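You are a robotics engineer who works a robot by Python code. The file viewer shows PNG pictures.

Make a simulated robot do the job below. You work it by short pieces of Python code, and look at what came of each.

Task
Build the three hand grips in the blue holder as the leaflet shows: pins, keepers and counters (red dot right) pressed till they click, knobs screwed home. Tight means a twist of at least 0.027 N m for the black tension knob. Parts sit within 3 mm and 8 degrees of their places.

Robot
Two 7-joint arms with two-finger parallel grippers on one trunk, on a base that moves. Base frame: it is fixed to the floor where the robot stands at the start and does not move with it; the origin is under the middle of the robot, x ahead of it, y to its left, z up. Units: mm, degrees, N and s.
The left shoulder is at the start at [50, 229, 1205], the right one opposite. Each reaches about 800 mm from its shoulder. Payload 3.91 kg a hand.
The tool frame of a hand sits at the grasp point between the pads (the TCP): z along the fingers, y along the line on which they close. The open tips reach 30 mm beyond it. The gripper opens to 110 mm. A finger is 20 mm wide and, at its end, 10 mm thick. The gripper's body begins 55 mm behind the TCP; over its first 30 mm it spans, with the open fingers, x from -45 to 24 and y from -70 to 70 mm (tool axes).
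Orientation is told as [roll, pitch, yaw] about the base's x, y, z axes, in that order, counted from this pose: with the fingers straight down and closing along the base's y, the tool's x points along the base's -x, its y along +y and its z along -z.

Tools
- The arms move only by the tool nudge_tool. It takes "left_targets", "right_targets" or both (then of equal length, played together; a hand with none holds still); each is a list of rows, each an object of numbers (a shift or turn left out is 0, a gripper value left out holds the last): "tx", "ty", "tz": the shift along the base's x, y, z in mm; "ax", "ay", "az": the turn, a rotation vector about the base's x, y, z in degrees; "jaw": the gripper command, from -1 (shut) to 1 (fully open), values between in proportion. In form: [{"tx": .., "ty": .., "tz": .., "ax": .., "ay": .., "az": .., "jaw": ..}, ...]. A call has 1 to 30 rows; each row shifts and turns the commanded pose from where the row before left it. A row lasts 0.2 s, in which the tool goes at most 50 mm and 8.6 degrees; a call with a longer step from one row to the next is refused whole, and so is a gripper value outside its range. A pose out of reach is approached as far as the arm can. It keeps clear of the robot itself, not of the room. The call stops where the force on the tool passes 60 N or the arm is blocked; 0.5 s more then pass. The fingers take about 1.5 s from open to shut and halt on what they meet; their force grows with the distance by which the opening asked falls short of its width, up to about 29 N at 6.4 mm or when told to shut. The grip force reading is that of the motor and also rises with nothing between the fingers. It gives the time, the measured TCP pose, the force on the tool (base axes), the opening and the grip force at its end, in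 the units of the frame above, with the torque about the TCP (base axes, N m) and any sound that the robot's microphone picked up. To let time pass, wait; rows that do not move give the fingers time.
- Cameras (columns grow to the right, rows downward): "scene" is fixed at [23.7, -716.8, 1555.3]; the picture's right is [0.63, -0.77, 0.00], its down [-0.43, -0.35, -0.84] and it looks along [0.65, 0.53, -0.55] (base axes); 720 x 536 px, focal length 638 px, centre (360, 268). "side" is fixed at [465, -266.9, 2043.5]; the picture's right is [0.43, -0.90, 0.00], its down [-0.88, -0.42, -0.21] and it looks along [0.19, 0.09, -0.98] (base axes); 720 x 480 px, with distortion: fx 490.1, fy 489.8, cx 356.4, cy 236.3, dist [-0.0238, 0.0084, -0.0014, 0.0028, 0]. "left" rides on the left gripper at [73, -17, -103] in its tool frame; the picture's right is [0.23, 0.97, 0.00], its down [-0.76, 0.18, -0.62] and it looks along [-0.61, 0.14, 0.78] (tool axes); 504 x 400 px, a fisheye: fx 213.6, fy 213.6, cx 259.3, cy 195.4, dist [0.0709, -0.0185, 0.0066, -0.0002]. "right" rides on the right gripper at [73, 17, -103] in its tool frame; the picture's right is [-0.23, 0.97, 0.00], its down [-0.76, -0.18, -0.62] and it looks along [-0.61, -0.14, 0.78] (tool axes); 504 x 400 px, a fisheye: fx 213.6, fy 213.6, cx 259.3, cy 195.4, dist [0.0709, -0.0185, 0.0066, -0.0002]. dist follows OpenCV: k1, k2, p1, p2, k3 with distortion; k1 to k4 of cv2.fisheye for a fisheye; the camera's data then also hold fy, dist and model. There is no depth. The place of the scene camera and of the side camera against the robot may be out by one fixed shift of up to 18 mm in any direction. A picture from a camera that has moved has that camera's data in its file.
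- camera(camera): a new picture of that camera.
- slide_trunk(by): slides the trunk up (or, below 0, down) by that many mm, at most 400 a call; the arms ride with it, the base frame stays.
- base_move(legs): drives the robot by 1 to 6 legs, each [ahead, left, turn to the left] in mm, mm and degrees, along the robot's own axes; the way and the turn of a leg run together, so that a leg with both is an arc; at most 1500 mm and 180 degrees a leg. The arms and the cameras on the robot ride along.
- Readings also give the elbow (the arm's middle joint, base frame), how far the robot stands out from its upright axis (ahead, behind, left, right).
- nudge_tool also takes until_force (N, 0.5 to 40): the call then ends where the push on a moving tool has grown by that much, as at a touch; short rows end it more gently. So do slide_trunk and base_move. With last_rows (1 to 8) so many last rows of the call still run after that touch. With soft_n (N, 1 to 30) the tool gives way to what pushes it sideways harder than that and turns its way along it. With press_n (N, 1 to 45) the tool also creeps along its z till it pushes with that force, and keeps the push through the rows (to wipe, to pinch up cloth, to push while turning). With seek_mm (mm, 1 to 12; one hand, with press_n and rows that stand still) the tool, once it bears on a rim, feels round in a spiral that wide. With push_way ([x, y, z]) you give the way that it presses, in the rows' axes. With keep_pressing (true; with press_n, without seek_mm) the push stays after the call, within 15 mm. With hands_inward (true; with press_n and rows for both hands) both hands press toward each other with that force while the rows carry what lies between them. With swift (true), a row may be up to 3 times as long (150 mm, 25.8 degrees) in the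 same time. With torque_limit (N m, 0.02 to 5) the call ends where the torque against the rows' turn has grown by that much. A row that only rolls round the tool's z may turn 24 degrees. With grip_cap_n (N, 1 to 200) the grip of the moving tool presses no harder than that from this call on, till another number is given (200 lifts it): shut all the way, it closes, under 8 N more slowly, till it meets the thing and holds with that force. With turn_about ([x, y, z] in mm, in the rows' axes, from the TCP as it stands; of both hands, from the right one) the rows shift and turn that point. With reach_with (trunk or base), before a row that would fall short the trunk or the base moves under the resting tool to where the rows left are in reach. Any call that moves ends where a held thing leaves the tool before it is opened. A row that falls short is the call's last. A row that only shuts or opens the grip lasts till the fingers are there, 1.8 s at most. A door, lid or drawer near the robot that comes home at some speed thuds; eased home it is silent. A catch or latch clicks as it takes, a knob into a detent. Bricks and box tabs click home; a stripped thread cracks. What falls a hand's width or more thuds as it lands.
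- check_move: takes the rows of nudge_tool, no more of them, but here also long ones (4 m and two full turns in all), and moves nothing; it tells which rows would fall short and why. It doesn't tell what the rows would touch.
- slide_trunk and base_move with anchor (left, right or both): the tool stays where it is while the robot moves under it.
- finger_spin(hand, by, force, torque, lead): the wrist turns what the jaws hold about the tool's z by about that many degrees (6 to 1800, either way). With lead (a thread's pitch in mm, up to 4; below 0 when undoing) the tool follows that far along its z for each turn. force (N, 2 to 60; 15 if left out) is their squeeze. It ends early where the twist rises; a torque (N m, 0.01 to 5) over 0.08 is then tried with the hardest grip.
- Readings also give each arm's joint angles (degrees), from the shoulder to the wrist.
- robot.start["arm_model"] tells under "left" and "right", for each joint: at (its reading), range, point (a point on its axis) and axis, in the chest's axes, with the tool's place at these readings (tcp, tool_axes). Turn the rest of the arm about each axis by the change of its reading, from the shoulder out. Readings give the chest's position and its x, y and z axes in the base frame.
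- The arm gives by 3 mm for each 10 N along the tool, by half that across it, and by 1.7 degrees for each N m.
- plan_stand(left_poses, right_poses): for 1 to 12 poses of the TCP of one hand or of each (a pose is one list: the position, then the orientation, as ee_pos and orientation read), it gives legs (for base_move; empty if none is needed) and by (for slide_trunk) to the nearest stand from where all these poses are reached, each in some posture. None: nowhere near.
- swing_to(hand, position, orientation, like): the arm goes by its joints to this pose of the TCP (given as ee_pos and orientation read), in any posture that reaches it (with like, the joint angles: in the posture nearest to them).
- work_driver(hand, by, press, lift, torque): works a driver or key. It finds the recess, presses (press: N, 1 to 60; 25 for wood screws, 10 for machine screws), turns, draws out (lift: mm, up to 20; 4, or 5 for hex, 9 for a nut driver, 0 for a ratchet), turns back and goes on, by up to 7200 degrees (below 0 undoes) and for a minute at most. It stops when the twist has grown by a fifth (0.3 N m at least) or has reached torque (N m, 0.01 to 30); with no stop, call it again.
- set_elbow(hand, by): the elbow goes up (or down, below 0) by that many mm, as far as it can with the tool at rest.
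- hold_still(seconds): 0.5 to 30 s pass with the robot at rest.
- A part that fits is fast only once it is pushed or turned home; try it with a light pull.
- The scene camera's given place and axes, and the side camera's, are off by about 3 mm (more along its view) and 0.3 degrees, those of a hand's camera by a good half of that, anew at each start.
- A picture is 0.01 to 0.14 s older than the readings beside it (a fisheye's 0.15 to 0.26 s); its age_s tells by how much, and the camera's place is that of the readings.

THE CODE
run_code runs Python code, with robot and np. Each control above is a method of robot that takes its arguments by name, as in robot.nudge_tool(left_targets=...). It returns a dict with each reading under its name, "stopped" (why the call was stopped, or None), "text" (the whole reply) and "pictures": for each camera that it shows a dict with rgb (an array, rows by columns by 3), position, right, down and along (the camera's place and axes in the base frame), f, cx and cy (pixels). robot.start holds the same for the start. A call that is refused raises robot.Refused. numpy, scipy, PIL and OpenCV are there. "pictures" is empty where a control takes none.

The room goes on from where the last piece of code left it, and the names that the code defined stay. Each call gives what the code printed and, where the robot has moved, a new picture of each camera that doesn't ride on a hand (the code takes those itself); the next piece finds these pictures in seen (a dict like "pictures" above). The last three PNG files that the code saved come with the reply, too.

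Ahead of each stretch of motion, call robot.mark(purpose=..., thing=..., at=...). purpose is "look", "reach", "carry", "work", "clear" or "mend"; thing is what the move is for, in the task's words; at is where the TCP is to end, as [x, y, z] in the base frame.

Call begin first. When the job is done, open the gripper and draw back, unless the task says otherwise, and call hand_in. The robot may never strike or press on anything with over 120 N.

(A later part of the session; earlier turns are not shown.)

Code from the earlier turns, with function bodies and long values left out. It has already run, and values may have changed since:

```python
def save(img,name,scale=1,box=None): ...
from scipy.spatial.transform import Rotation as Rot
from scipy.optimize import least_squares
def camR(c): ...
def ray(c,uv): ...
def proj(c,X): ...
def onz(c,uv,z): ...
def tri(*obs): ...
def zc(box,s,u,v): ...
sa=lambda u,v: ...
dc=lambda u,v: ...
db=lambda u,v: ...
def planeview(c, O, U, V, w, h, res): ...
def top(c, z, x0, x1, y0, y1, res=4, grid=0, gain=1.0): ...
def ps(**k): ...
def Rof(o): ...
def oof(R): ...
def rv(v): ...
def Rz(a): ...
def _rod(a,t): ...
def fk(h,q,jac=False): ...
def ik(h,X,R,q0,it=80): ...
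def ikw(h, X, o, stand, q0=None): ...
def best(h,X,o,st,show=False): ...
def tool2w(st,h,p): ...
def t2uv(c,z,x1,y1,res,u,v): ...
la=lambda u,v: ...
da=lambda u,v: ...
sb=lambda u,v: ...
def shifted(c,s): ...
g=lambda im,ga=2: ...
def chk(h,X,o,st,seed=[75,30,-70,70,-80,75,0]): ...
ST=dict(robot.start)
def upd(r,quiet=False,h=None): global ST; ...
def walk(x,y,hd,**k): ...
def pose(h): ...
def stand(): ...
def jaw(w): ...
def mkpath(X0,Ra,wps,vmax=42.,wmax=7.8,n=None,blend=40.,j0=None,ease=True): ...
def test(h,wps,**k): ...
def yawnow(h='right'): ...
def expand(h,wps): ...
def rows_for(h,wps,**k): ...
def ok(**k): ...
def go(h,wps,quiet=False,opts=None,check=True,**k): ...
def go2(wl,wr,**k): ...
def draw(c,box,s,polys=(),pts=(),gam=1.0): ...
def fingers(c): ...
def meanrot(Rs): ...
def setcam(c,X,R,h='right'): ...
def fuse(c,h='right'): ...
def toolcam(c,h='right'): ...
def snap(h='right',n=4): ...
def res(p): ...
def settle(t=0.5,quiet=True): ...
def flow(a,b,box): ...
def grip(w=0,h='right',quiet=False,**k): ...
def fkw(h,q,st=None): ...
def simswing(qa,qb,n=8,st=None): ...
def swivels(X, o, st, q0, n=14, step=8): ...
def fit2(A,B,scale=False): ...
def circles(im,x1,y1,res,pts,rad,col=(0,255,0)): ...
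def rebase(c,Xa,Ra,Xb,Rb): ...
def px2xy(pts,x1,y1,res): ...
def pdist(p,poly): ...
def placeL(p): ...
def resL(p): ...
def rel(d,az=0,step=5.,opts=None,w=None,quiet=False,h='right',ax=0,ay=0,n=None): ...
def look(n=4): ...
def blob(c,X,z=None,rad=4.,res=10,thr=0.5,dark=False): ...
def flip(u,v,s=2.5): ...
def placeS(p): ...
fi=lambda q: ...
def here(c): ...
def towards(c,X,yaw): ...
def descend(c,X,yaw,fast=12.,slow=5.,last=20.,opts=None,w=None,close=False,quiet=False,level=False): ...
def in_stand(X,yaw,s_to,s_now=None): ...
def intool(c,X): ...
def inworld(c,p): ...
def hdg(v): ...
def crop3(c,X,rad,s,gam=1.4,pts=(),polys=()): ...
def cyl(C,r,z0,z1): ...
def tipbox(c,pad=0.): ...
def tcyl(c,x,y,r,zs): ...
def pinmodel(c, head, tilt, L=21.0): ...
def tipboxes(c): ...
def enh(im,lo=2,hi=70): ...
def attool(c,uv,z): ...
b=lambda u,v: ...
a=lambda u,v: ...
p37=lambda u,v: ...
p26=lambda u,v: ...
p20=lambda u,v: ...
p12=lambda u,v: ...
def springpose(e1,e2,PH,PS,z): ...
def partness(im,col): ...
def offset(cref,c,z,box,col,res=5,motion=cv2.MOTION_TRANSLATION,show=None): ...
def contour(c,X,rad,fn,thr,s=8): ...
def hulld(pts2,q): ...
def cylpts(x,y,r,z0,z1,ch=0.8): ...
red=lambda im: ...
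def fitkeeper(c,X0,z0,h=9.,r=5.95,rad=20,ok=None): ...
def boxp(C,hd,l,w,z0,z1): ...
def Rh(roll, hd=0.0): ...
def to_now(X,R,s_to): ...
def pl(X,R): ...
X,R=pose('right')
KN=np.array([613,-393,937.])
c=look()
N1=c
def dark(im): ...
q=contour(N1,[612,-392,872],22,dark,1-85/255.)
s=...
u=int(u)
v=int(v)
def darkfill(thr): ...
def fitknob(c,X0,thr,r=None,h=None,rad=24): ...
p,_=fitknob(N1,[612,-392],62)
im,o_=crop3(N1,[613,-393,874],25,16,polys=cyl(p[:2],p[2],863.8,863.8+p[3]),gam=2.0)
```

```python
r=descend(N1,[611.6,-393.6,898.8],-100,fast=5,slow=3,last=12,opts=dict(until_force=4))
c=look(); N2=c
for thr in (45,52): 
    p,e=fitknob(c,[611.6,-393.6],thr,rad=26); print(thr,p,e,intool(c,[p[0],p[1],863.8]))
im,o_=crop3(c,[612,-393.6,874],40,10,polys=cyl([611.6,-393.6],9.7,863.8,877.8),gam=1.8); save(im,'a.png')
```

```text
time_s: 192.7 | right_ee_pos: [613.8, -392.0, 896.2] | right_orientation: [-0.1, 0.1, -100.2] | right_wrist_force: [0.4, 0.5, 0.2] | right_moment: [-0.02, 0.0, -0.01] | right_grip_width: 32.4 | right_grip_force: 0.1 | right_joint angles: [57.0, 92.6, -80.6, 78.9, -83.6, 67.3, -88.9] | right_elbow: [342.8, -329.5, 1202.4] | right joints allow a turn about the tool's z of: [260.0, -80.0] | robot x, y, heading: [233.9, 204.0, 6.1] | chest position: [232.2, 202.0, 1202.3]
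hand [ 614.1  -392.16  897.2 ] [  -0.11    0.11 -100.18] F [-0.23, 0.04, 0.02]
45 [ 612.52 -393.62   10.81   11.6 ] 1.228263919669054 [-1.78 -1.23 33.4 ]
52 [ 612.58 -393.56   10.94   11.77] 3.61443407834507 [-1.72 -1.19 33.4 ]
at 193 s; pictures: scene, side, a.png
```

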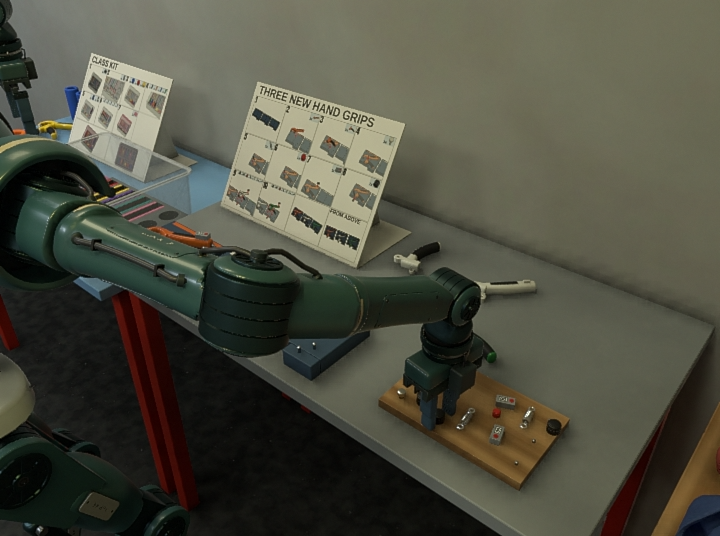

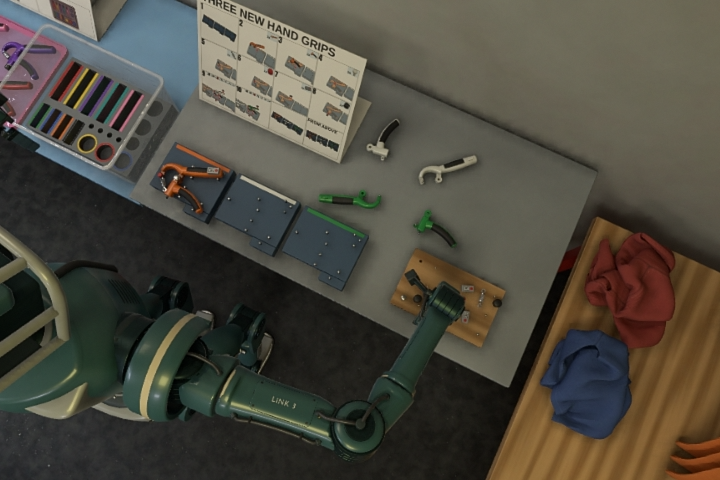

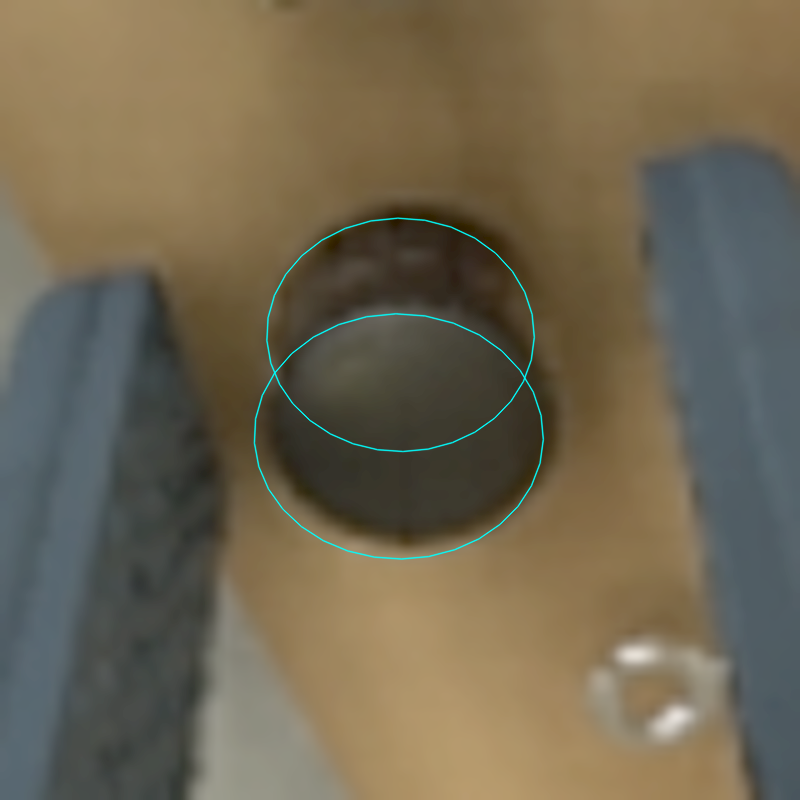

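```python
r=upd(robot.nudge_tool(right_targets=[{'tx':-1.0,'ty':-0.7,'tz':1.0},{'jaw':-1.}]),h='right')
c=snap(); N3=c; print(c['X'])
im,o_=crop3(c,inworld(c,[0,0,25]),40,10,polys=tcyl(c,0,-0.4,9.7,[c['X'][2]-863.8,c['X'][2]-877.8]),gam=1.8); save(im,'a.png')
```

```text
time_s: 193.9 | right_ee_pos: [613.4, -392.3, 897.6] | right_orientation: [-0.1, 0.1, -100.2] | right_wrist_force: [0.6, -0.1, 0.5] | right_moment: [-0.01, -0.03, 0.01] | right_grip_width: 18.3 | right_grip_force: 28.8 | right_joint angles: [57.0, 92.8, -80.6, 79.0, -83.5, 67.2, -89.0] | right_elbow: [342.8, -329.5, 1202.4] | right joints allow a turn about the tool's z of: [260.0, -80.0] | robot x, y, heading: [233.9, 204.0, 6.1] | chest position: [232.2, 202.0, 1202.3]
[ 613.25 -392.68  897.61]
at 194 s; pictures: scene, side, a.png
```

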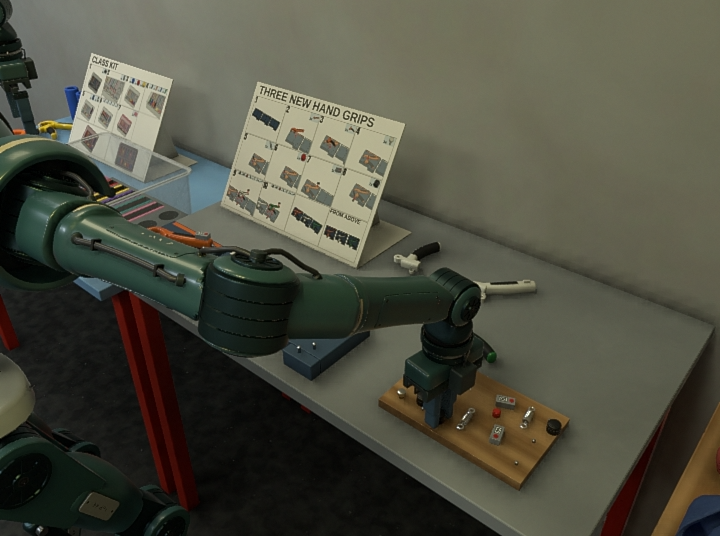

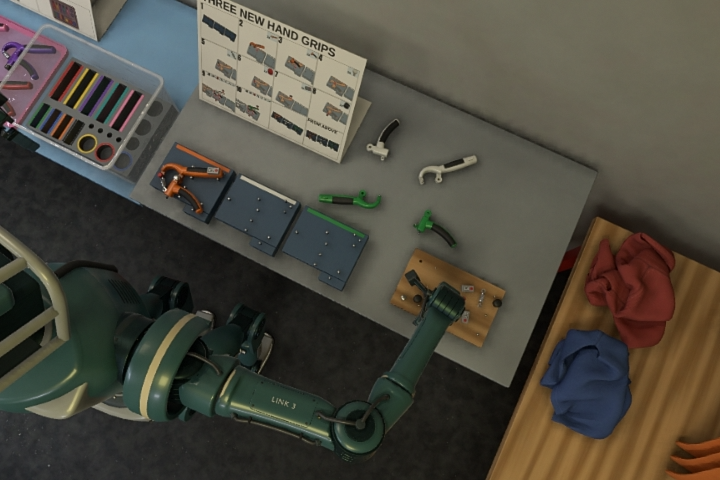

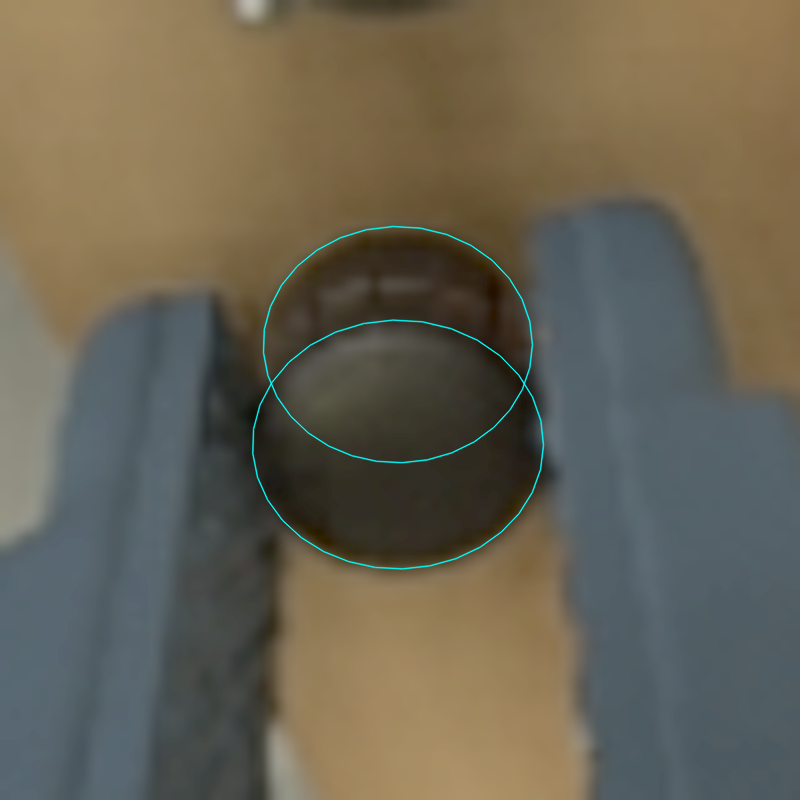

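```python
X,R=pose('right')
robot.mark(purpose='carry',thing='knob',at=[520.,307.,892.])
r=go('right',[(X+[0,0,40],[0,0,-100]),([640,-300,1010],[0,0,-100])],vmax=30)
```

```text
time_s: 195.8 | right_ee_pos: [639.6, -300.5, 1011.6] | right_orientation: [0.0, 0.0, -99.6] | right_wrist_force: [0.4, 0.3, 0.6] | right_moment: [-0.01, -0.01, 0.05] | right_grip_width: 18.2 | right_grip_force: 29.2 | right_joint angles: [64.3, 93.2, -65.6, 96.4, -88.7, 88.5, -71.1] | right_elbow: [342.6, -327.8, 1208.2] | right joints allow a turn about the tool's z of: [240.0, -100.0] | robot x, y, heading: [233.9, 204.0, 6.1] | chest position: [232.2, 201.9, 1202.3]
at 196 s; pictures: scene, side
```

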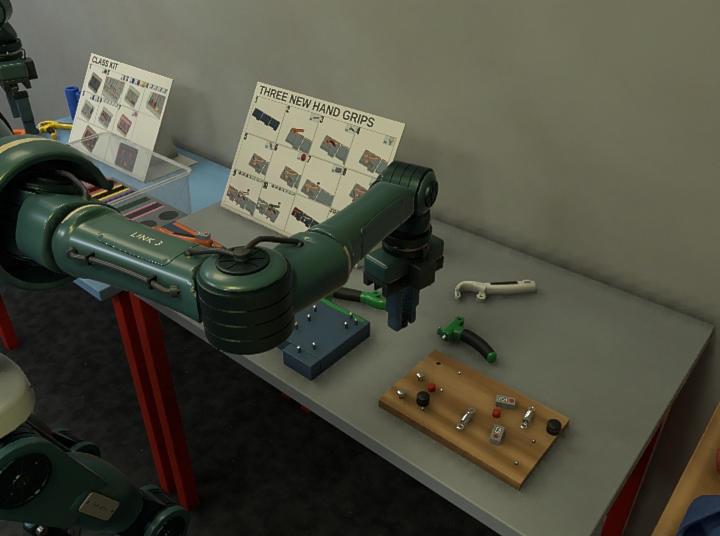

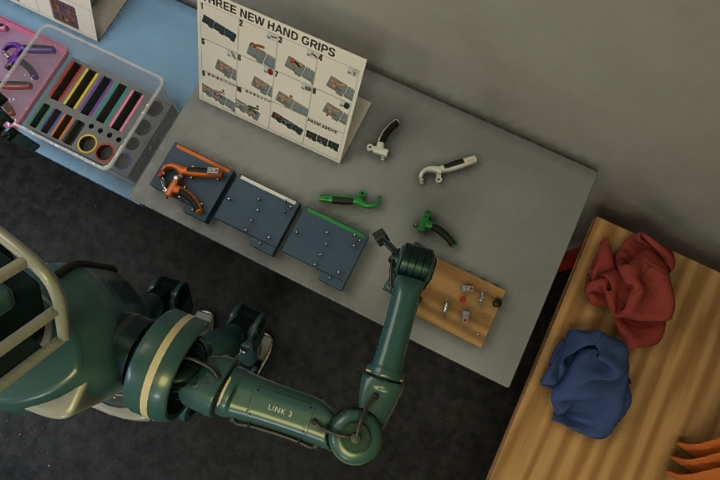

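```python
def simswing(q0,q1,st,n=10):
    Rb=Rz(st[2]); c=np.array([st[0],st[1],st[3]])
    for t in np.linspace(0,1,n+1):
        q=np.array(q0)*(1-t)+np.array(q1)*t
        X,R,J,pt=fk('right',q,True); Xw=Rb@X+c; Rw=Rb@R
        print(round(t,1),np.round(Xw),'tip',np.round(Xw+Rw@[0,0,34]),'cam',np.round(Xw+Rw@[90,17,-95]),'wrist',np.round(Rb@pt[5]+c),'elbow',np.round(Rb@pt[3]+c))
q0=ST['right_joint angles']
for st in [(70,330,0,1203),(50,380,0,1203)]:
    q1=chk('right',[500,307,920],Rh(-15),st,seed=[25,15,-70,95,-65,-65,-100])
    chk('right',[556,307,892],Rh(-15),st,seed=q1)
    simswing(q0,q1,st)
```

```text
[500 307 920] [ 90.  75. -90.] [  12.25   16.5   -66.41  106.22  -69.82  -68.18 -111.13] 0.0 37.8 [192.08  30.57 909.15]
[556 307 892] [ 90.  75. -90.] [  18.22   14.08  -64.85   93.6   -68.1   -63.09 -103.84] 0.0 37.1 [223.56  43.22 915.87]
0.0 [ 425. -211. 1013.] tip [ 425. -211.  979.] cam [ 465. -129. 1108.] wrist [ 425. -211. 1203.] elbow [ 124. -210. 1210.]
0.1 [ 488. -140.  970.] tip [ 494. -135.  937.] cam [ 495.  -66. 1079.] wrist [ 457. -167. 1155.] elbow [ 161. -207. 1188.]
0.2 [534. -56. 935.] tip [544. -45. 905.] cam [ 511.   -1. 1053.] wrist [ 476. -117. 1106.] elbow [ 192. -198. 1161.]
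0.3 [561.  31. 913.] tip [575.  48. 887.] cam [ 514.   61. 1032.] wrist [ 484.  -65. 1057.] elbow [ 217. -184. 1128.]
0.4 [574. 114. 903.] tip [591. 136. 884.] cam [ 508.  119. 1018.] wrist [ 480.   -9. 1013.] elbow [ 236. -166. 1093.]
0.5 [576. 186. 905.] tip [595. 210. 893.] cam [ 495.  171. 1009.] wrist [465.  47. 974.] elbow [ 246. -142. 1056.]
0.6 [571. 241. 914.] tip [594. 265. 909.] cam [ 479.  214. 1005.] wrist [443. 103. 944.] elbow [ 249. -114. 1020.]
0.7 [561. 278. 925.] tip [588. 299. 925.] cam [ 461.  250. 1005.] wrist [413. 159. 922.] elbow [244. -82. 985.]
0.8 [548. 298. 931.] tip [578. 314. 934.] cam [ 442.  278. 1007.] wrist [380. 212. 911.] elbow [233. -47. 954.]
0.9 [528. 306. 930.] tip [561. 315. 933.] cam [ 423.  299. 1009.] wrist [345. 261. 910.] elbow [215.  -9. 928.]
1.0 [500. 307. 920.] tip [534. 307. 920.] cam [ 405.  314. 1011.] wrist [310. 307. 920.] elbow [192.  31. 909.]
[500 307 920] [ 90.  75. -90.] [  14.28   25.06  -64.43  109.37  -65.33  -65.84 -107.66] 0.0 34.6 [179.58  36.08 925.57]
[556 307 892] [ 90.  75. -90.] [  19.66   21.54  -62.94   96.01  -64.83  -59.82 -100.87] 0.0 44.5 [207.86  53.81 928.36]
0.0 [ 405. -161. 1013.] tip [ 405. -161.  979.] cam [ 445.  -79. 1108.] wrist [ 405. -161. 1203.] elbow [ 104. -160. 1210.]
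0.1 [466. -93. 974.] tip [471. -88. 941.] cam [ 474.  -20. 1083.] wrist [ 433. -120. 1160.] elbow [ 137. -157. 1191.]
0.2 [510. -15. 944.] tip [520.  -4. 914.] cam [ 489.   41. 1062.] wrist [ 451.  -75. 1115.] elbow [ 165. -151. 1167.]
0.3 [538.  67. 925.] tip [552.  83. 899.] cam [ 493.   98. 1046.] wrist [ 459.  -27. 1071.] elbow [ 188. -140. 1138.]
0.4 [554. 143. 919.] tip [571. 164. 899.] cam [ 490.  150. 1034.] wrist [ 456.   23. 1029.] elbow [ 206. -125. 1107.]
0.5 [559. 207. 921.] tip [579. 231. 908.] cam [ 481.  196. 1027.] wrist [445.  73. 993.] elbow [ 217. -106. 1073.]
0.6 [558. 256. 929.] tip [582. 280. 923.] cam [ 468.  233. 1023.] wrist [426. 123. 962.] elbow [ 222.  -83. 1039.]
0.7 [552. 288. 937.] tip [579. 309. 937.] cam [ 453.  263. 1020.] wrist [402. 173. 939.] elbow [ 220.  -57. 1006.]
0.8 [542. 305. 940.] tip [573. 320. 943.] cam [ 438.  286. 1019.] wrist [373. 220. 924.] elbow [212. -29. 976.]
0.9 [526. 309. 934.] tip [559. 317. 937.] cam [ 422.  302. 1016.] wrist [342. 265. 918.] elbow [198.   3. 948.]
1.0 [500. 307. 920.] tip [534. 307. 920.] cam [ 405.  314. 1011.] wrist [310. 307. 920.] elbow [180.  36. 926.]
at 196 s; pictures: none, as the robot has not moved
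```

```python
st=(55,360,0,1203)
q1=chk('right',[470,307,1010],Rh(-15),st,seed=[25,25,-70,115,-65,-65,-100])
simswing(q0,q1,st)
chk('right',[556,307,892],Rh(-15),st,seed=q1)
```

```text
[ 470  307 1010] [ 90.  75. -90.] [  17.42   22.46  -66.66  125.64  -58.64  -76.63 -125.34] 0.0 18.4 [200.49  29.6  925.32]
0.0 [ 410. -181. 1013.] tip [ 410. -181.  979.] cam [ 450.  -99. 1108.] wrist [ 410. -181. 1203.] elbow [ 109. -180. 1210.]
0.1 [473. -98. 976.] tip [479. -93. 943.] cam [ 474.  -26. 1086.] wrist [ 438. -130. 1160.] elbow [ 143. -177. 1190.]
0.2 [515.  -4. 952.] tip [526.   9. 922.] cam [ 482.   45. 1070.] wrist [ 454.  -75. 1117.] elbow [ 173. -170. 1166.]
0.3 [536.  91. 944.] tip [551. 111. 920.] cam [ 477.  111. 1060.] wrist [ 457.  -19. 1077.] elbow [ 197. -158. 1137.]
0.4 [543. 177. 953.] tip [559. 202. 937.] cam [ 464.  168. 1058.] wrist [ 449.   38. 1043.] elbow [ 216. -142. 1105.]
0.5 [539. 244. 973.] tip [558. 271. 965.] cam [ 446.  216. 1062.] wrist [ 432.   94. 1015.] elbow [ 229. -122. 1072.]
0.6 [531. 290. 997.] tip [553. 316. 997.] cam [ 427.  254. 1070.] wrist [407. 146. 996.] elbow [ 236.  -97. 1038.]
0.7 [ 522.  314. 1018.] tip [ 548.  335. 1024.] cam [ 410.  281. 1081.] wrist [377. 195. 987.] elbow [ 236.  -70. 1005.]
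0.8 [ 510.  321. 1029.] tip [ 540.  335. 1036.] cam [ 396.  299. 1091.] wrist [345. 238. 986.] elbow [229. -39. 975.]
0.9 [ 495.  316. 1026.] tip [ 527.  323. 1031.] cam [ 385.  309. 1099.] wrist [312. 276. 994.] elbow [217.  -6. 948.]
1.0 [ 470.  307. 1010.] tip [ 504.  307. 1010.] cam [ 375.  314. 1101.] wrist [ 280.  307. 1010.] elbow [200.  30. 925.]
[556 307 892] [ 90.  75. -90.] [  20.24   18.83  -64.66   94.78  -65.29  -61.74 -101.67] 0.0 41.8 [216.61  48.12 925.19]
at 196 s; pictures: none, as the robot has not moved
```

```python
r=walk(55,360,0)
st=tuple(ST['robot x, y, heading'])+(ST['chest position'][2],)
q1=chk('right',[495,307,1012],Rh(-15),st,seed=[25,25,-70,115,-65,-65,-100])
try:
    r=upd(robot.swing_to(hand='right',position=[495.,307.,1012.],orientation=[float(v) for v in oof(Rh(-15))],like=[float(v) for v in q1]),h='right')
except robot.Refused as e: print('refused',e)
c=snap(); N4=c; save(c['rgb'],'a.png',2)
```

```text
time_s: 198.0 | left_ee_pos: [410.3, 694.4, 1130.1] | left_orientation: [-0.1, 0.0, -21.8] | left_wrist_force: [0.1, 0.0, -0.1] | left_moment: [0.0, 0.01, -0.02] | left_grip_width: 110.2 | left_grip_force: 0.0 | left_joint angles: [116.1, 75.4, -95.6, 118.6, -74.4, 103.9, -156.4] | left_elbow: [192.9, 885.2, 1243.3] | right_ee_pos: [400.7, -180.7, 1011.7] | right_orientation: [-0.1, 0.1, -106.1] | right_wrist_force: [0.3, 0.0, 0.5] | right_moment: [-0.01, 0.02, 0.01] | right_grip_width: 18.2 | right_grip_force: 29.5 | right_joint angles: [64.2, 93.3, -65.6, 96.4, -88.7, 88.4, -71.1] | right_elbow: [98.5, -179.9, 1210.2] | robot x, y, heading: [46.9, 362.8, -0.8] | chest position: [51.7, 363.8, 1201.7]
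[ 495  307 1012] [ 90.  75. -90.] [  25.15   23.14  -67.75  121.53  -52.3   -76.56 -122.47] 0.0 22.5 [223.38  26.57 940.29]
refused it found no way there; nothing moved
at 198 s; pictures: scene, side, a.png
```

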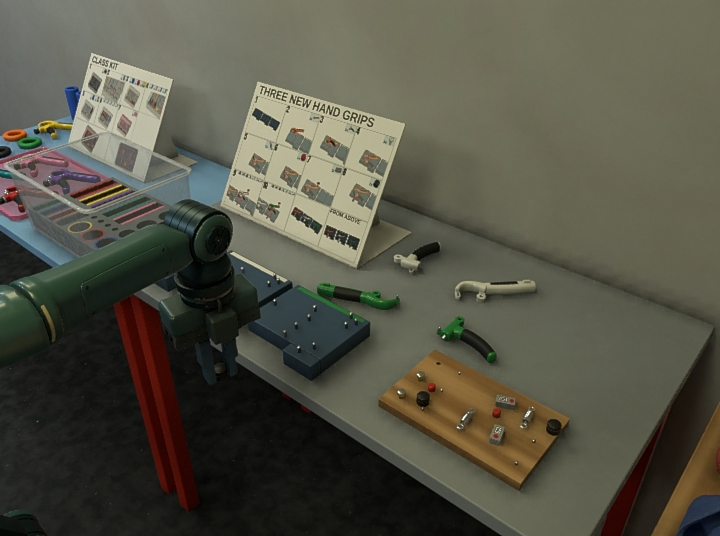

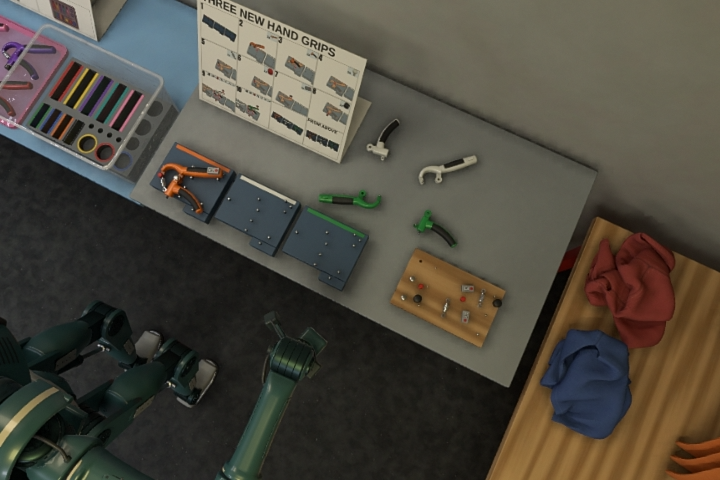

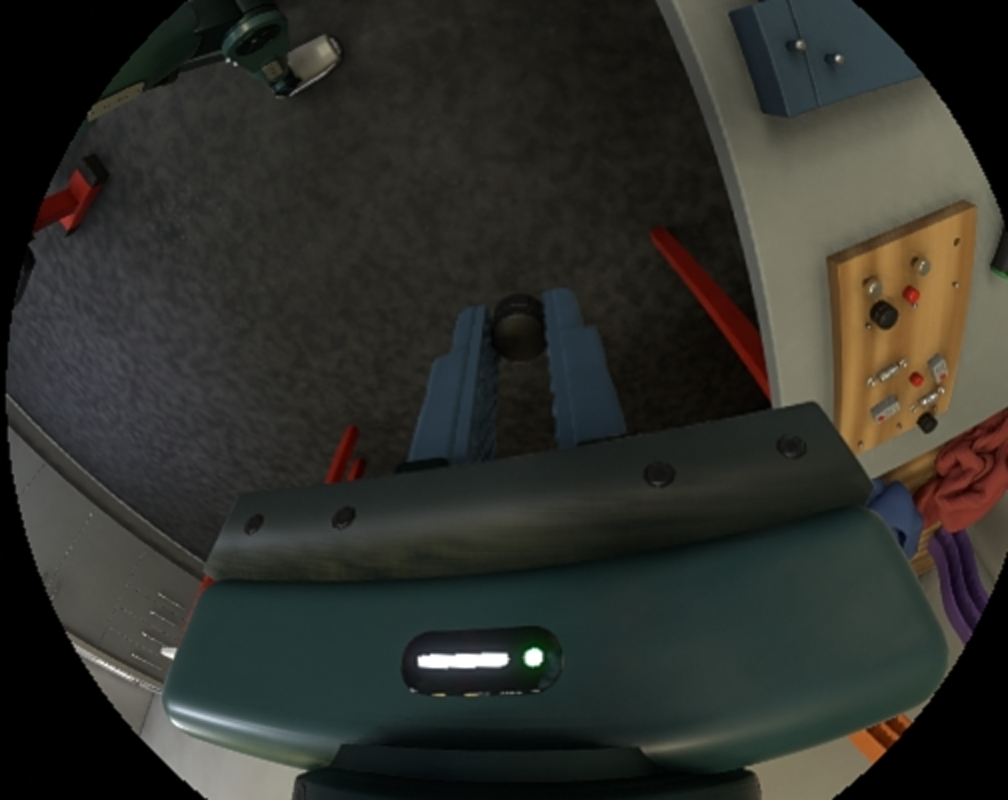

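```python
q0=ST['right_joint angles']
for end in ([470,307,930],[450,307,950],[440,300,920],[500,307,1060]):
    q1=chk('right',end,Rh(-15),st,seed=[25,25,-70,115,-65,-65,-100]); simswing(q0,q1,st,n=8)
wps=[([440,100,1000],Rot.from_matrix(Rof([0,0,-106])).as_matrix()),([500,307,930],Rh(-15))]
test('right',[([500,307,930],Rh(-15))])
```

```text
[470 307 930] [ 90.  75. -90.] [  11.85   22.33  -65.99  112.45  -67.52  -68.02 -111.75] 0.0 31.6 [160.63  31.33 915.93]
0.0 [ 394. -184. 1012.] tip [ 394. -184.  978.] cam [ 436. -102. 1107.] wrist [ 394. -184. 1202.] elbow [  93. -177. 1209.]
0.1 [468. -93. 960.] tip [475. -87. 928.] cam [ 468.  -24. 1072.] wrist [ 429. -128. 1143.] elbow [ 135. -174. 1183.]
0.2 [514.  12. 925.] tip [526.  26. 897.] cam [ 479.   55. 1045.] wrist [ 446.  -66. 1084.] elbow [ 169. -164. 1149.]
0.4 [536. 116. 910.] tip [552. 137. 889.] cam [ 474.  128. 1026.] wrist [ 445.   -1. 1029.] elbow [ 194. -146. 1108.]
0.5 [539. 204. 914.] tip [559. 229. 901.] cam [ 459.  190. 1017.] wrist [428.  66. 983.] elbow [ 208. -121. 1065.]
0.6 [533. 266. 928.] tip [557. 290. 924.] cam [ 438.  239. 1015.] wrist [400. 132. 948.] elbow [ 211.  -90. 1021.]
0.8 [521. 300. 941.] tip [549. 318. 943.] cam [ 417.  275. 1018.] wrist [362. 196. 927.] elbow [204. -54. 979.]
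0.9 [502. 310. 943.] tip [534. 320. 946.] cam [ 396.  299. 1021.] wrist [321. 255. 921.] elbow [186. -13. 944.]
1.0 [470. 307. 930.] tip [504. 307. 930.] cam [ 375.  314. 1021.] wrist [280. 307. 930.] elbow [161.  31. 916.]
[450 307 950] [ 90.  75. -90.] [   9.69   22.71  -66.11  118.09  -67.86  -69.86 -116.14] 0.0 25.9 [149.62  29.56 914.21]
0.0 [ 394. -184. 1012.] tip [ 394. -184.  978.] cam [ 436. -102. 1107.] wrist [ 394. -184. 1202.] elbow [  93. -177. 1209.]
0.1 [466. -89. 959.] tip [473. -83. 926.] cam [ 465.  -19. 1071.] wrist [ 428. -124. 1142.] elbow [ 134. -174. 1183.]
0.2 [509.  21. 924.] tip [521.  35. 895.] cam [ 472.   63. 1043.] wrist [ 442.  -60. 1082.] elbow [ 168. -164. 1148.]
0.4 [525. 129. 911.] tip [541. 151. 890.] cam [ 461.  138. 1026.] wrist [ 438.    8. 1028.] elbow [ 192. -146. 1107.]
0.5 [524. 219. 919.] tip [543. 245. 907.] cam [ 441.  201. 1020.] wrist [417.  76. 984.] elbow [ 205. -122. 1063.]
0.6 [514. 280. 938.] tip [537. 305. 936.] cam [ 417.  249. 1022.] wrist [384. 142. 952.] elbow [ 206.  -91. 1019.]
0.8 [500. 310. 956.] tip [528. 329. 960.] cam [ 394.  283. 1029.] wrist [344. 204. 936.] elbow [197. -55. 977.]
0.9 [481. 316. 961.] tip [513. 326. 966.] cam [ 373.  304. 1037.] wrist [301. 259. 936.] elbow [177. -15. 941.]
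1.0 [450. 307. 950.] tip [484. 307. 950.] cam [ 355.  314. 1041.] wrist [260. 307. 950.] elbow [150.  30. 914.]
[440 300 920] [ 90.  75. -90.] [   5.85   23.79  -65.59  114.73  -72.87  -67.58 -110.41] 0.0 29.3 [130.16  24.27 913.04]
0.0 [ 394. -184. 1012.] tip [ 394. -184.  978.] cam [ 436. -102. 1107.] wrist [ 394. -184. 1202.] elbow [  93. -177. 1209.]
0.1 [464. -95. 956.] tip [471. -89. 923.] cam [ 466.  -24. 1067.] wrist [ 427. -127. 1140.] elbow [ 134. -174. 1183.]
0.2 [506.  10. 915.] tip [518.  23. 886.] cam [ 473.   55. 1034.] wrist [ 441.  -65. 1077.] elbow [ 166. -164. 1148.]
0.4 [522. 115. 895.] tip [538. 135. 873.] cam [ 463.  128. 1012.] wrist [ 436.   -0. 1019.] elbow [ 188. -147. 1106.]
0.5 [521. 204. 895.] tip [540. 229. 882.] cam [ 443.  191. 1001.] wrist [414.  66. 970.] elbow [ 199. -123. 1061.]
0.6 [510. 267. 908.] tip [533. 291. 904.] cam [418. 240. 999.] wrist [380. 131. 934.] elbow [ 197.  -94. 1016.]
0.8 [494. 300. 923.] tip [522. 320. 925.] cam [ 392.  274. 1002.] wrist [338. 193. 914.] elbow [185. -58. 975.]
0.9 [473. 308. 929.] tip [505. 319. 932.] cam [ 368.  296. 1008.] wrist [293. 250. 909.] elbow [161. -19. 939.]
1.0 [440. 300. 920.] tip [474. 300. 920.] cam [ 345.  307. 1011.] wrist [250. 300. 920.] elbow [130.  24. 913.]
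[ 500  307 1060] [ 90.  75. -90.] [  33.53   22.94  -68.6   126.25  -44.24  -83.17 -127.04] 0.0 17.7 [260.11  27.18 961.72]
0.0 [ 394. -184. 1012.] tip [ 394. -184.  978.] cam [ 436. -102. 1107.] wrist [ 394. -184. 1202.] elbow [  93. -177. 1209.]
0.1 [479. -74. 980.] tip [488. -65. 949.] cam [ 468.  -10. 1095.] wrist [ 429. -119. 1158.] elbow [ 135. -174. 1185.]
0.2 [531.  48. 977.] tip [546.  66. 952.] cam [ 477.   77. 1095.] wrist [ 448.  -50. 1118.] elbow [ 173. -164. 1156.]
0.4 [ 554.  157. 1000.] tip [572. 182. 985.] cam [ 471.  150. 1102.] wrist [ 451.   21. 1083.] elbow [ 205. -146. 1124.]
0.5 [ 559.  238. 1036.] tip [ 580.  264. 1033.] cam [ 458.  208. 1116.] wrist [ 440.   91. 1058.] elbow [ 230. -122. 1090.]
0.6 [ 555.  285. 1071.] tip [ 579.  308. 1076.] cam [ 442.  251. 1131.] wrist [ 417.  157. 1042.] elbow [ 249.  -92. 1054.]
0.8 [ 546.  304. 1090.] tip [ 575.  319. 1099.] cam [ 428.  280. 1145.] wrist [ 386.  216. 1037.] elbow [ 260.  -57. 1020.]
0.9 [ 530.  307. 1085.] tip [ 562.  314. 1092.] cam [ 416.  300. 1152.] wrist [ 349.  267. 1044.] elbow [264. -16. 989.]
1.0 [ 500.  307. 1060.] tip [ 534.  307. 1060.] cam [ 405.  314. 1151.] wrist [ 310.  307. 1060.] elbow [260.  27. 962.]
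15 rows: right hand would fall short: row 11, 12, 13, 14, 15 (row 11: joint 1, 2 at its end (1 is at the shoulder); short by 24.0 mm and 5.0 degrees; another posture of the arm reaches the last pose; with reach_with the robot looks for a place from which the rows are in reach)
at 198 s; pictures: scene, side
```

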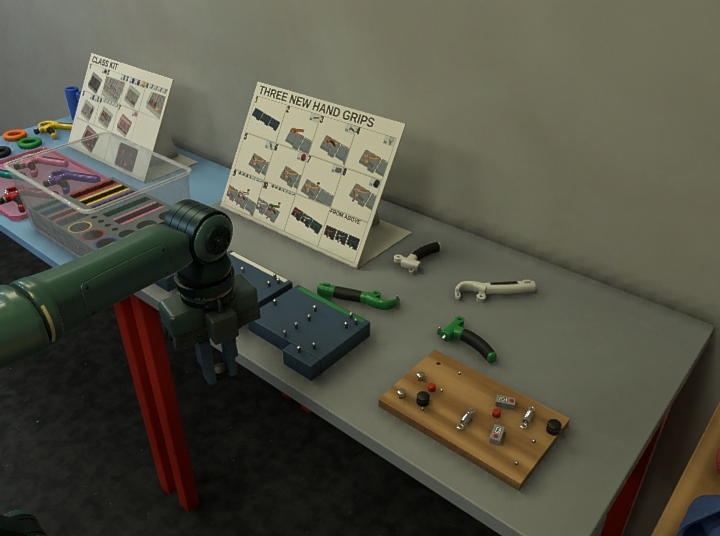

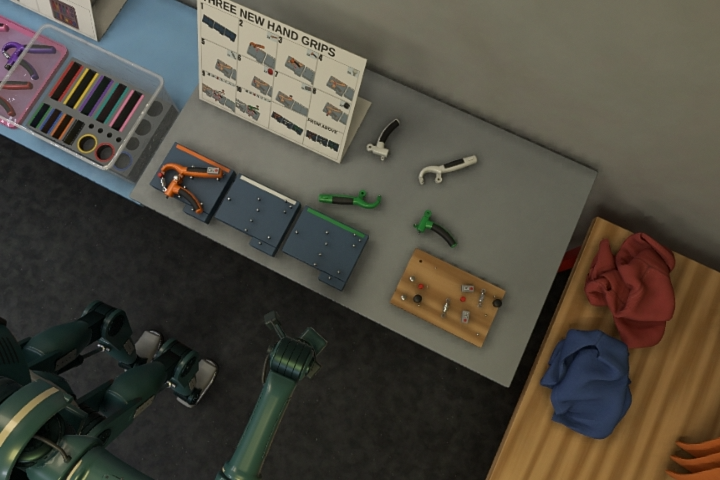

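```python
end=[500.,307.,1050.]
q1=chk('right',end,Rh(-15),st,seed=[25,25,-70,115,-65,-65,-100])
try:
    r=upd(robot.swing_to(hand='right',position=end,orientation=[float(v) for v in oof(Rh(-15))],like=[float(v) for v in q1]),h='right')
    test('right',[([505,307,930],Rh(-15)),([520,307,892],Rh(-15)),([556,307,892],Rh(-15))])
except robot.Refused as e: print('refused',e)
c=snap(); N4=c; save(c['rgb'],'a.png',2)
```

```text
[ 500.  307. 1050.] [ 90.  75. -90.] [  31.87   23.05  -68.49  125.23  -45.8   -81.71 -126.1 ] 0.0 18.8 [252.98  26.7  957.14]
refused it found no way there; nothing moved
at 198 s; pictures: scene, side, a.png
```

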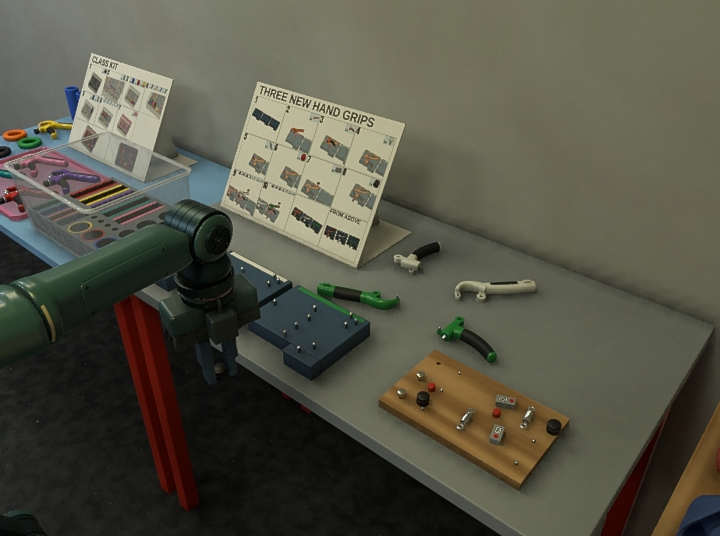

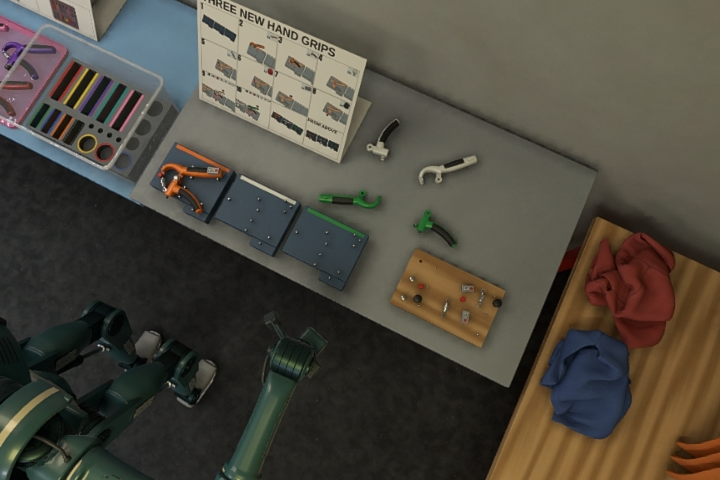

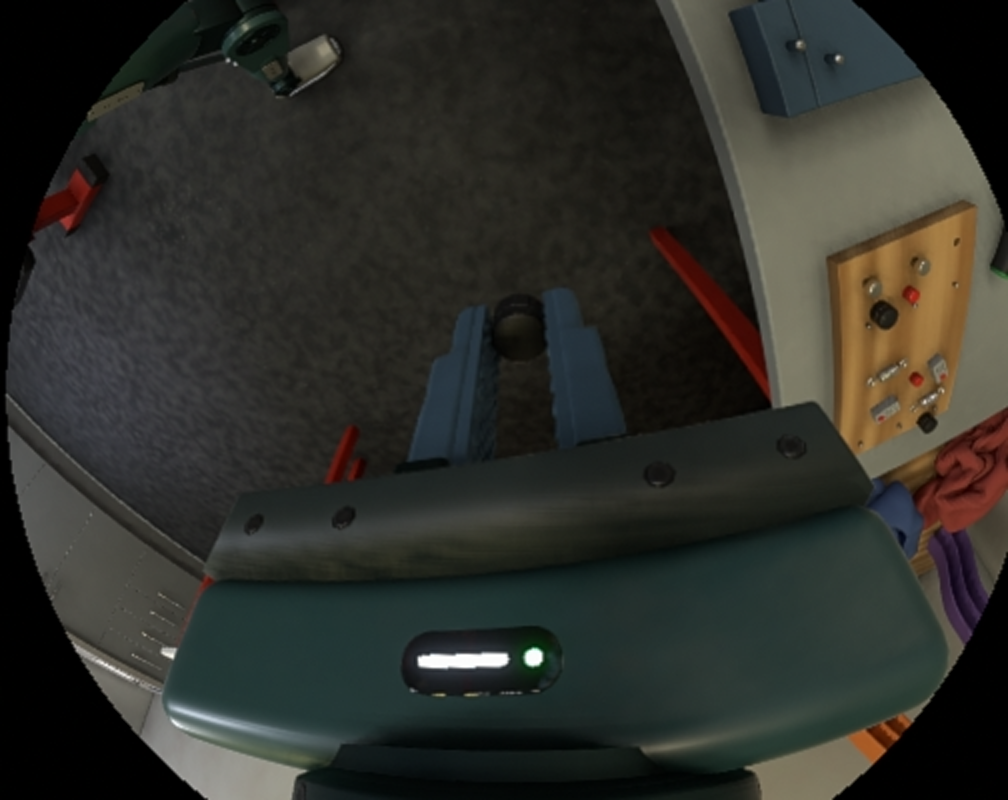

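```python
for P in ([500,307,1050],[495,307,1012],[520,307,892],[556,307,892]):
    print(P,robot.plan_stand(right_poses=[pl(P,Rh(-15))])['text'])
def Rp(pitch,roll,hd=0): # pitch 0 level, 90 down
    return Rz(hd)@Rot.from_euler('y',pitch,degrees=True).as_matrix()@Rh(roll)
print(oof(Rp(90,-74)))
cands={
 'A':[([520,-130,1030],Rp(0,-74)),([510,200,950],Rh(-30)),([515,307,900],Rh(-15))],
 'B':[([500,-120,1000],Rp(10,-74,10)),([500,200,950],Rh(-30)),([515,307,900],Rh(-15))],
 'C':[([490,0,970],Rp(25,-60,25)),([500,220,950],Rp(0,-30,15)),([515,307,900],Rh(-15))],
 'D':[([490,60,980],Rp(20,-60,40)),([500,250,950],Rp(0,-30,25)),([515,307,900],Rh(-15))],
}
for k,w in cands.items():
    print(k,end=' '); test('right',w)
```

```text
[500, 307, 1050] legs: []
by: 0.0
[495, 307, 1012] legs: []
by: 0.0
[520, 307, 892] legs: []
by: 0.0
[556, 307, 892] legs: []
by: 0.0
[   0.    0. -106.]
A 24 rows: every row is in reach
B 22 rows: right hand would fall short: row 11, 12, 13, 14, 15, 16, 17, 18, 19, 20, 21, 22 (row 11: joint 3 at its end (1 is at the shoulder); short by 11.0 mm and 4.0 degrees; another posture of the arm reaches the last pose; with reach_with the robot looks for a place from which the rows are in reach)
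C 18 rows: every row is in reach
D 20 rows: right hand would fall short: row 10, 11, 12, 13, 14, 15, 16, 17, 18, 19, 20 (row 10: joint 7 at its end (1 is at the shoulder); short by 3.0 mm and 1.0 degrees; another posture of the arm reaches the last pose; with reach_with the robot looks for a place from which the rows are in reach)
at 198 s; pictures: scene, side
```

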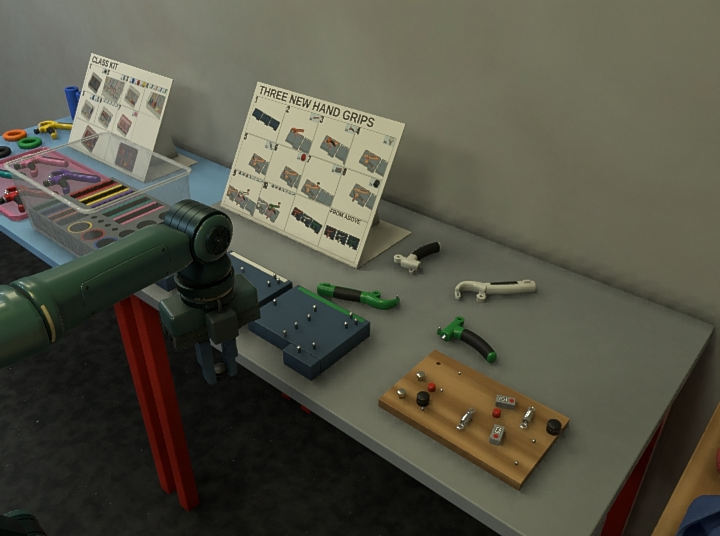

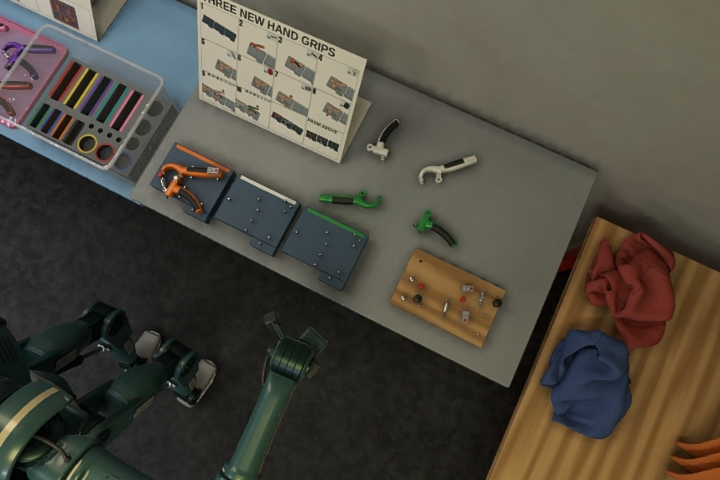

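```python
def rollrange(w):
    rows=rows_for('right',w)+[dict(tx=40.,tz=-8.)]
    out=[]
    for sg in (1,-1):
        rr=rows+[dict(ax=sg*60.) for i in range(5)]
        out.append((len(rows),robot.check_move(right_targets=rr[:30])['text'][:150]))
    return out
cands['E']=[([495,-20,990],Rp(20,-65,18)),([500,220,950],Rp(0,-30,10)),([515,307,900],Rh(-15))]
for k in 'ACE': print(k,*rollrange(cands[k]),sep='\n  ')
```

```text
A
  (25, 'right hand would fall short: row 30 (row 30: joint 7 at its end (1 is at the shoulder); short by 1.0 mm and 17.0 degrees; another posture of the arm r')
  (25, 'right hand would fall short: row 28, 29, 30 (row 28: joint 3, 7 at its end (1 is at the shoulder); short by 1.0 mm and 56.0 degrees; another posture o')
C
  (19, 'right hand would fall short: row 24 (row 24: joint 7 at its end (1 is at the shoulder); short by 0.0 mm and 17.0 degrees; another posture of the arm r')
  (19, 'right hand would fall short: row 22, 23, 24 (row 22: joint 3, 7 at its end (1 is at the shoulder); short by 1.0 mm and 56.0 degrees; another posture o')
E
  (20, 'right hand would fall short: row 25 (row 25: joint 7 at its end (1 is at the shoulder); short by 1.0 mm and 17.0 degrees; another posture of the arm r')
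  (20, 'right hand would fall short: row 23, 24, 25 (row 23: joint 3, 7 at its end (1 is at the shoulder); short by 1.0 mm and 56.0 degrees; another posture o')
at 198 s; pictures: scene, side
```

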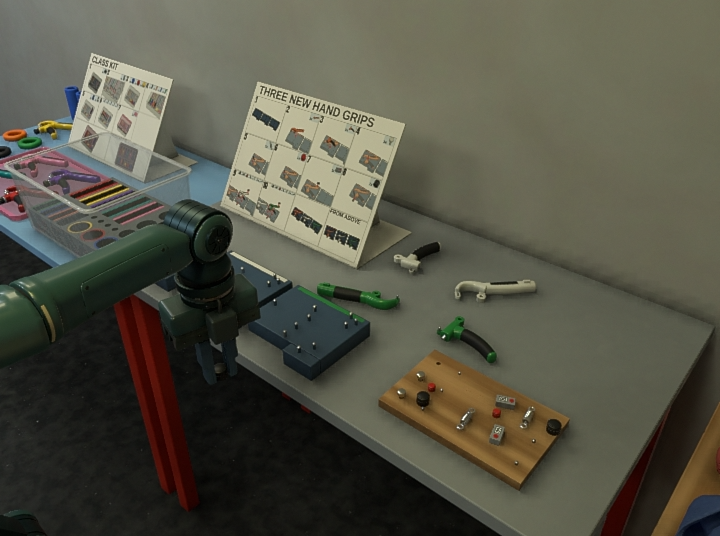

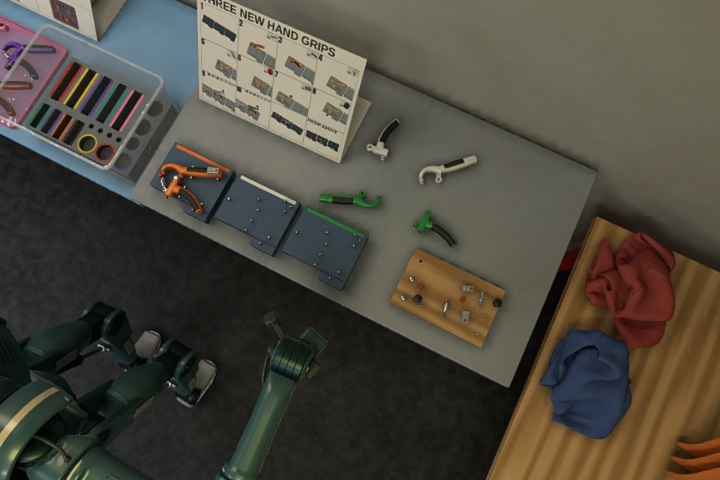

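```python
w=[([495,-20,990],Rp(20,-65,18)),([500,220,950],Rp(0,-30,10)),([505,300,903],Rh(-15,0)),([516,307,892],Rh(-15,-0.5))]
r=go('right',w,vmax=36,wmax=6.5)
c=look(); N4=c; save(c['rgb'],'a.png',2)
S=np.array([583,307,892.])
im,o_=crop3(c,S,40,10,gam=1.4,pts=[S,S+[7,0,0]]); save(im,'b.png')
```

```text
time_s: 205.1 | right_ee_pos: [517.7, 307.0, 893.8] | right_orientation: [90.1, 75.2, -90.1] | right_wrist_force: [-0.8, 0.0, -0.3] | right_moment: [0.05, 0.0, -0.01] | right_grip_width: 18.2 | right_grip_force: 29.2 | right_joint angles: [-1.4, 7.9, -42.6, 100.3, -81.1, -43.3, -110.5] | right_elbow: [103.3, 107.7, 892.2] | right joints allow a turn about the tool's z of: [0.0, -70.0] | robot x, y, heading: [46.5, 363.1, -0.8] | chest position: [51.2, 363.6, 1201.5]
hand [517.3  307.18 893.35] [ 90.03  75.08 -90.24] F [0.24, 0.21, 0.02]
at 206 s; pictures: scene, side, a.png, b.png
```

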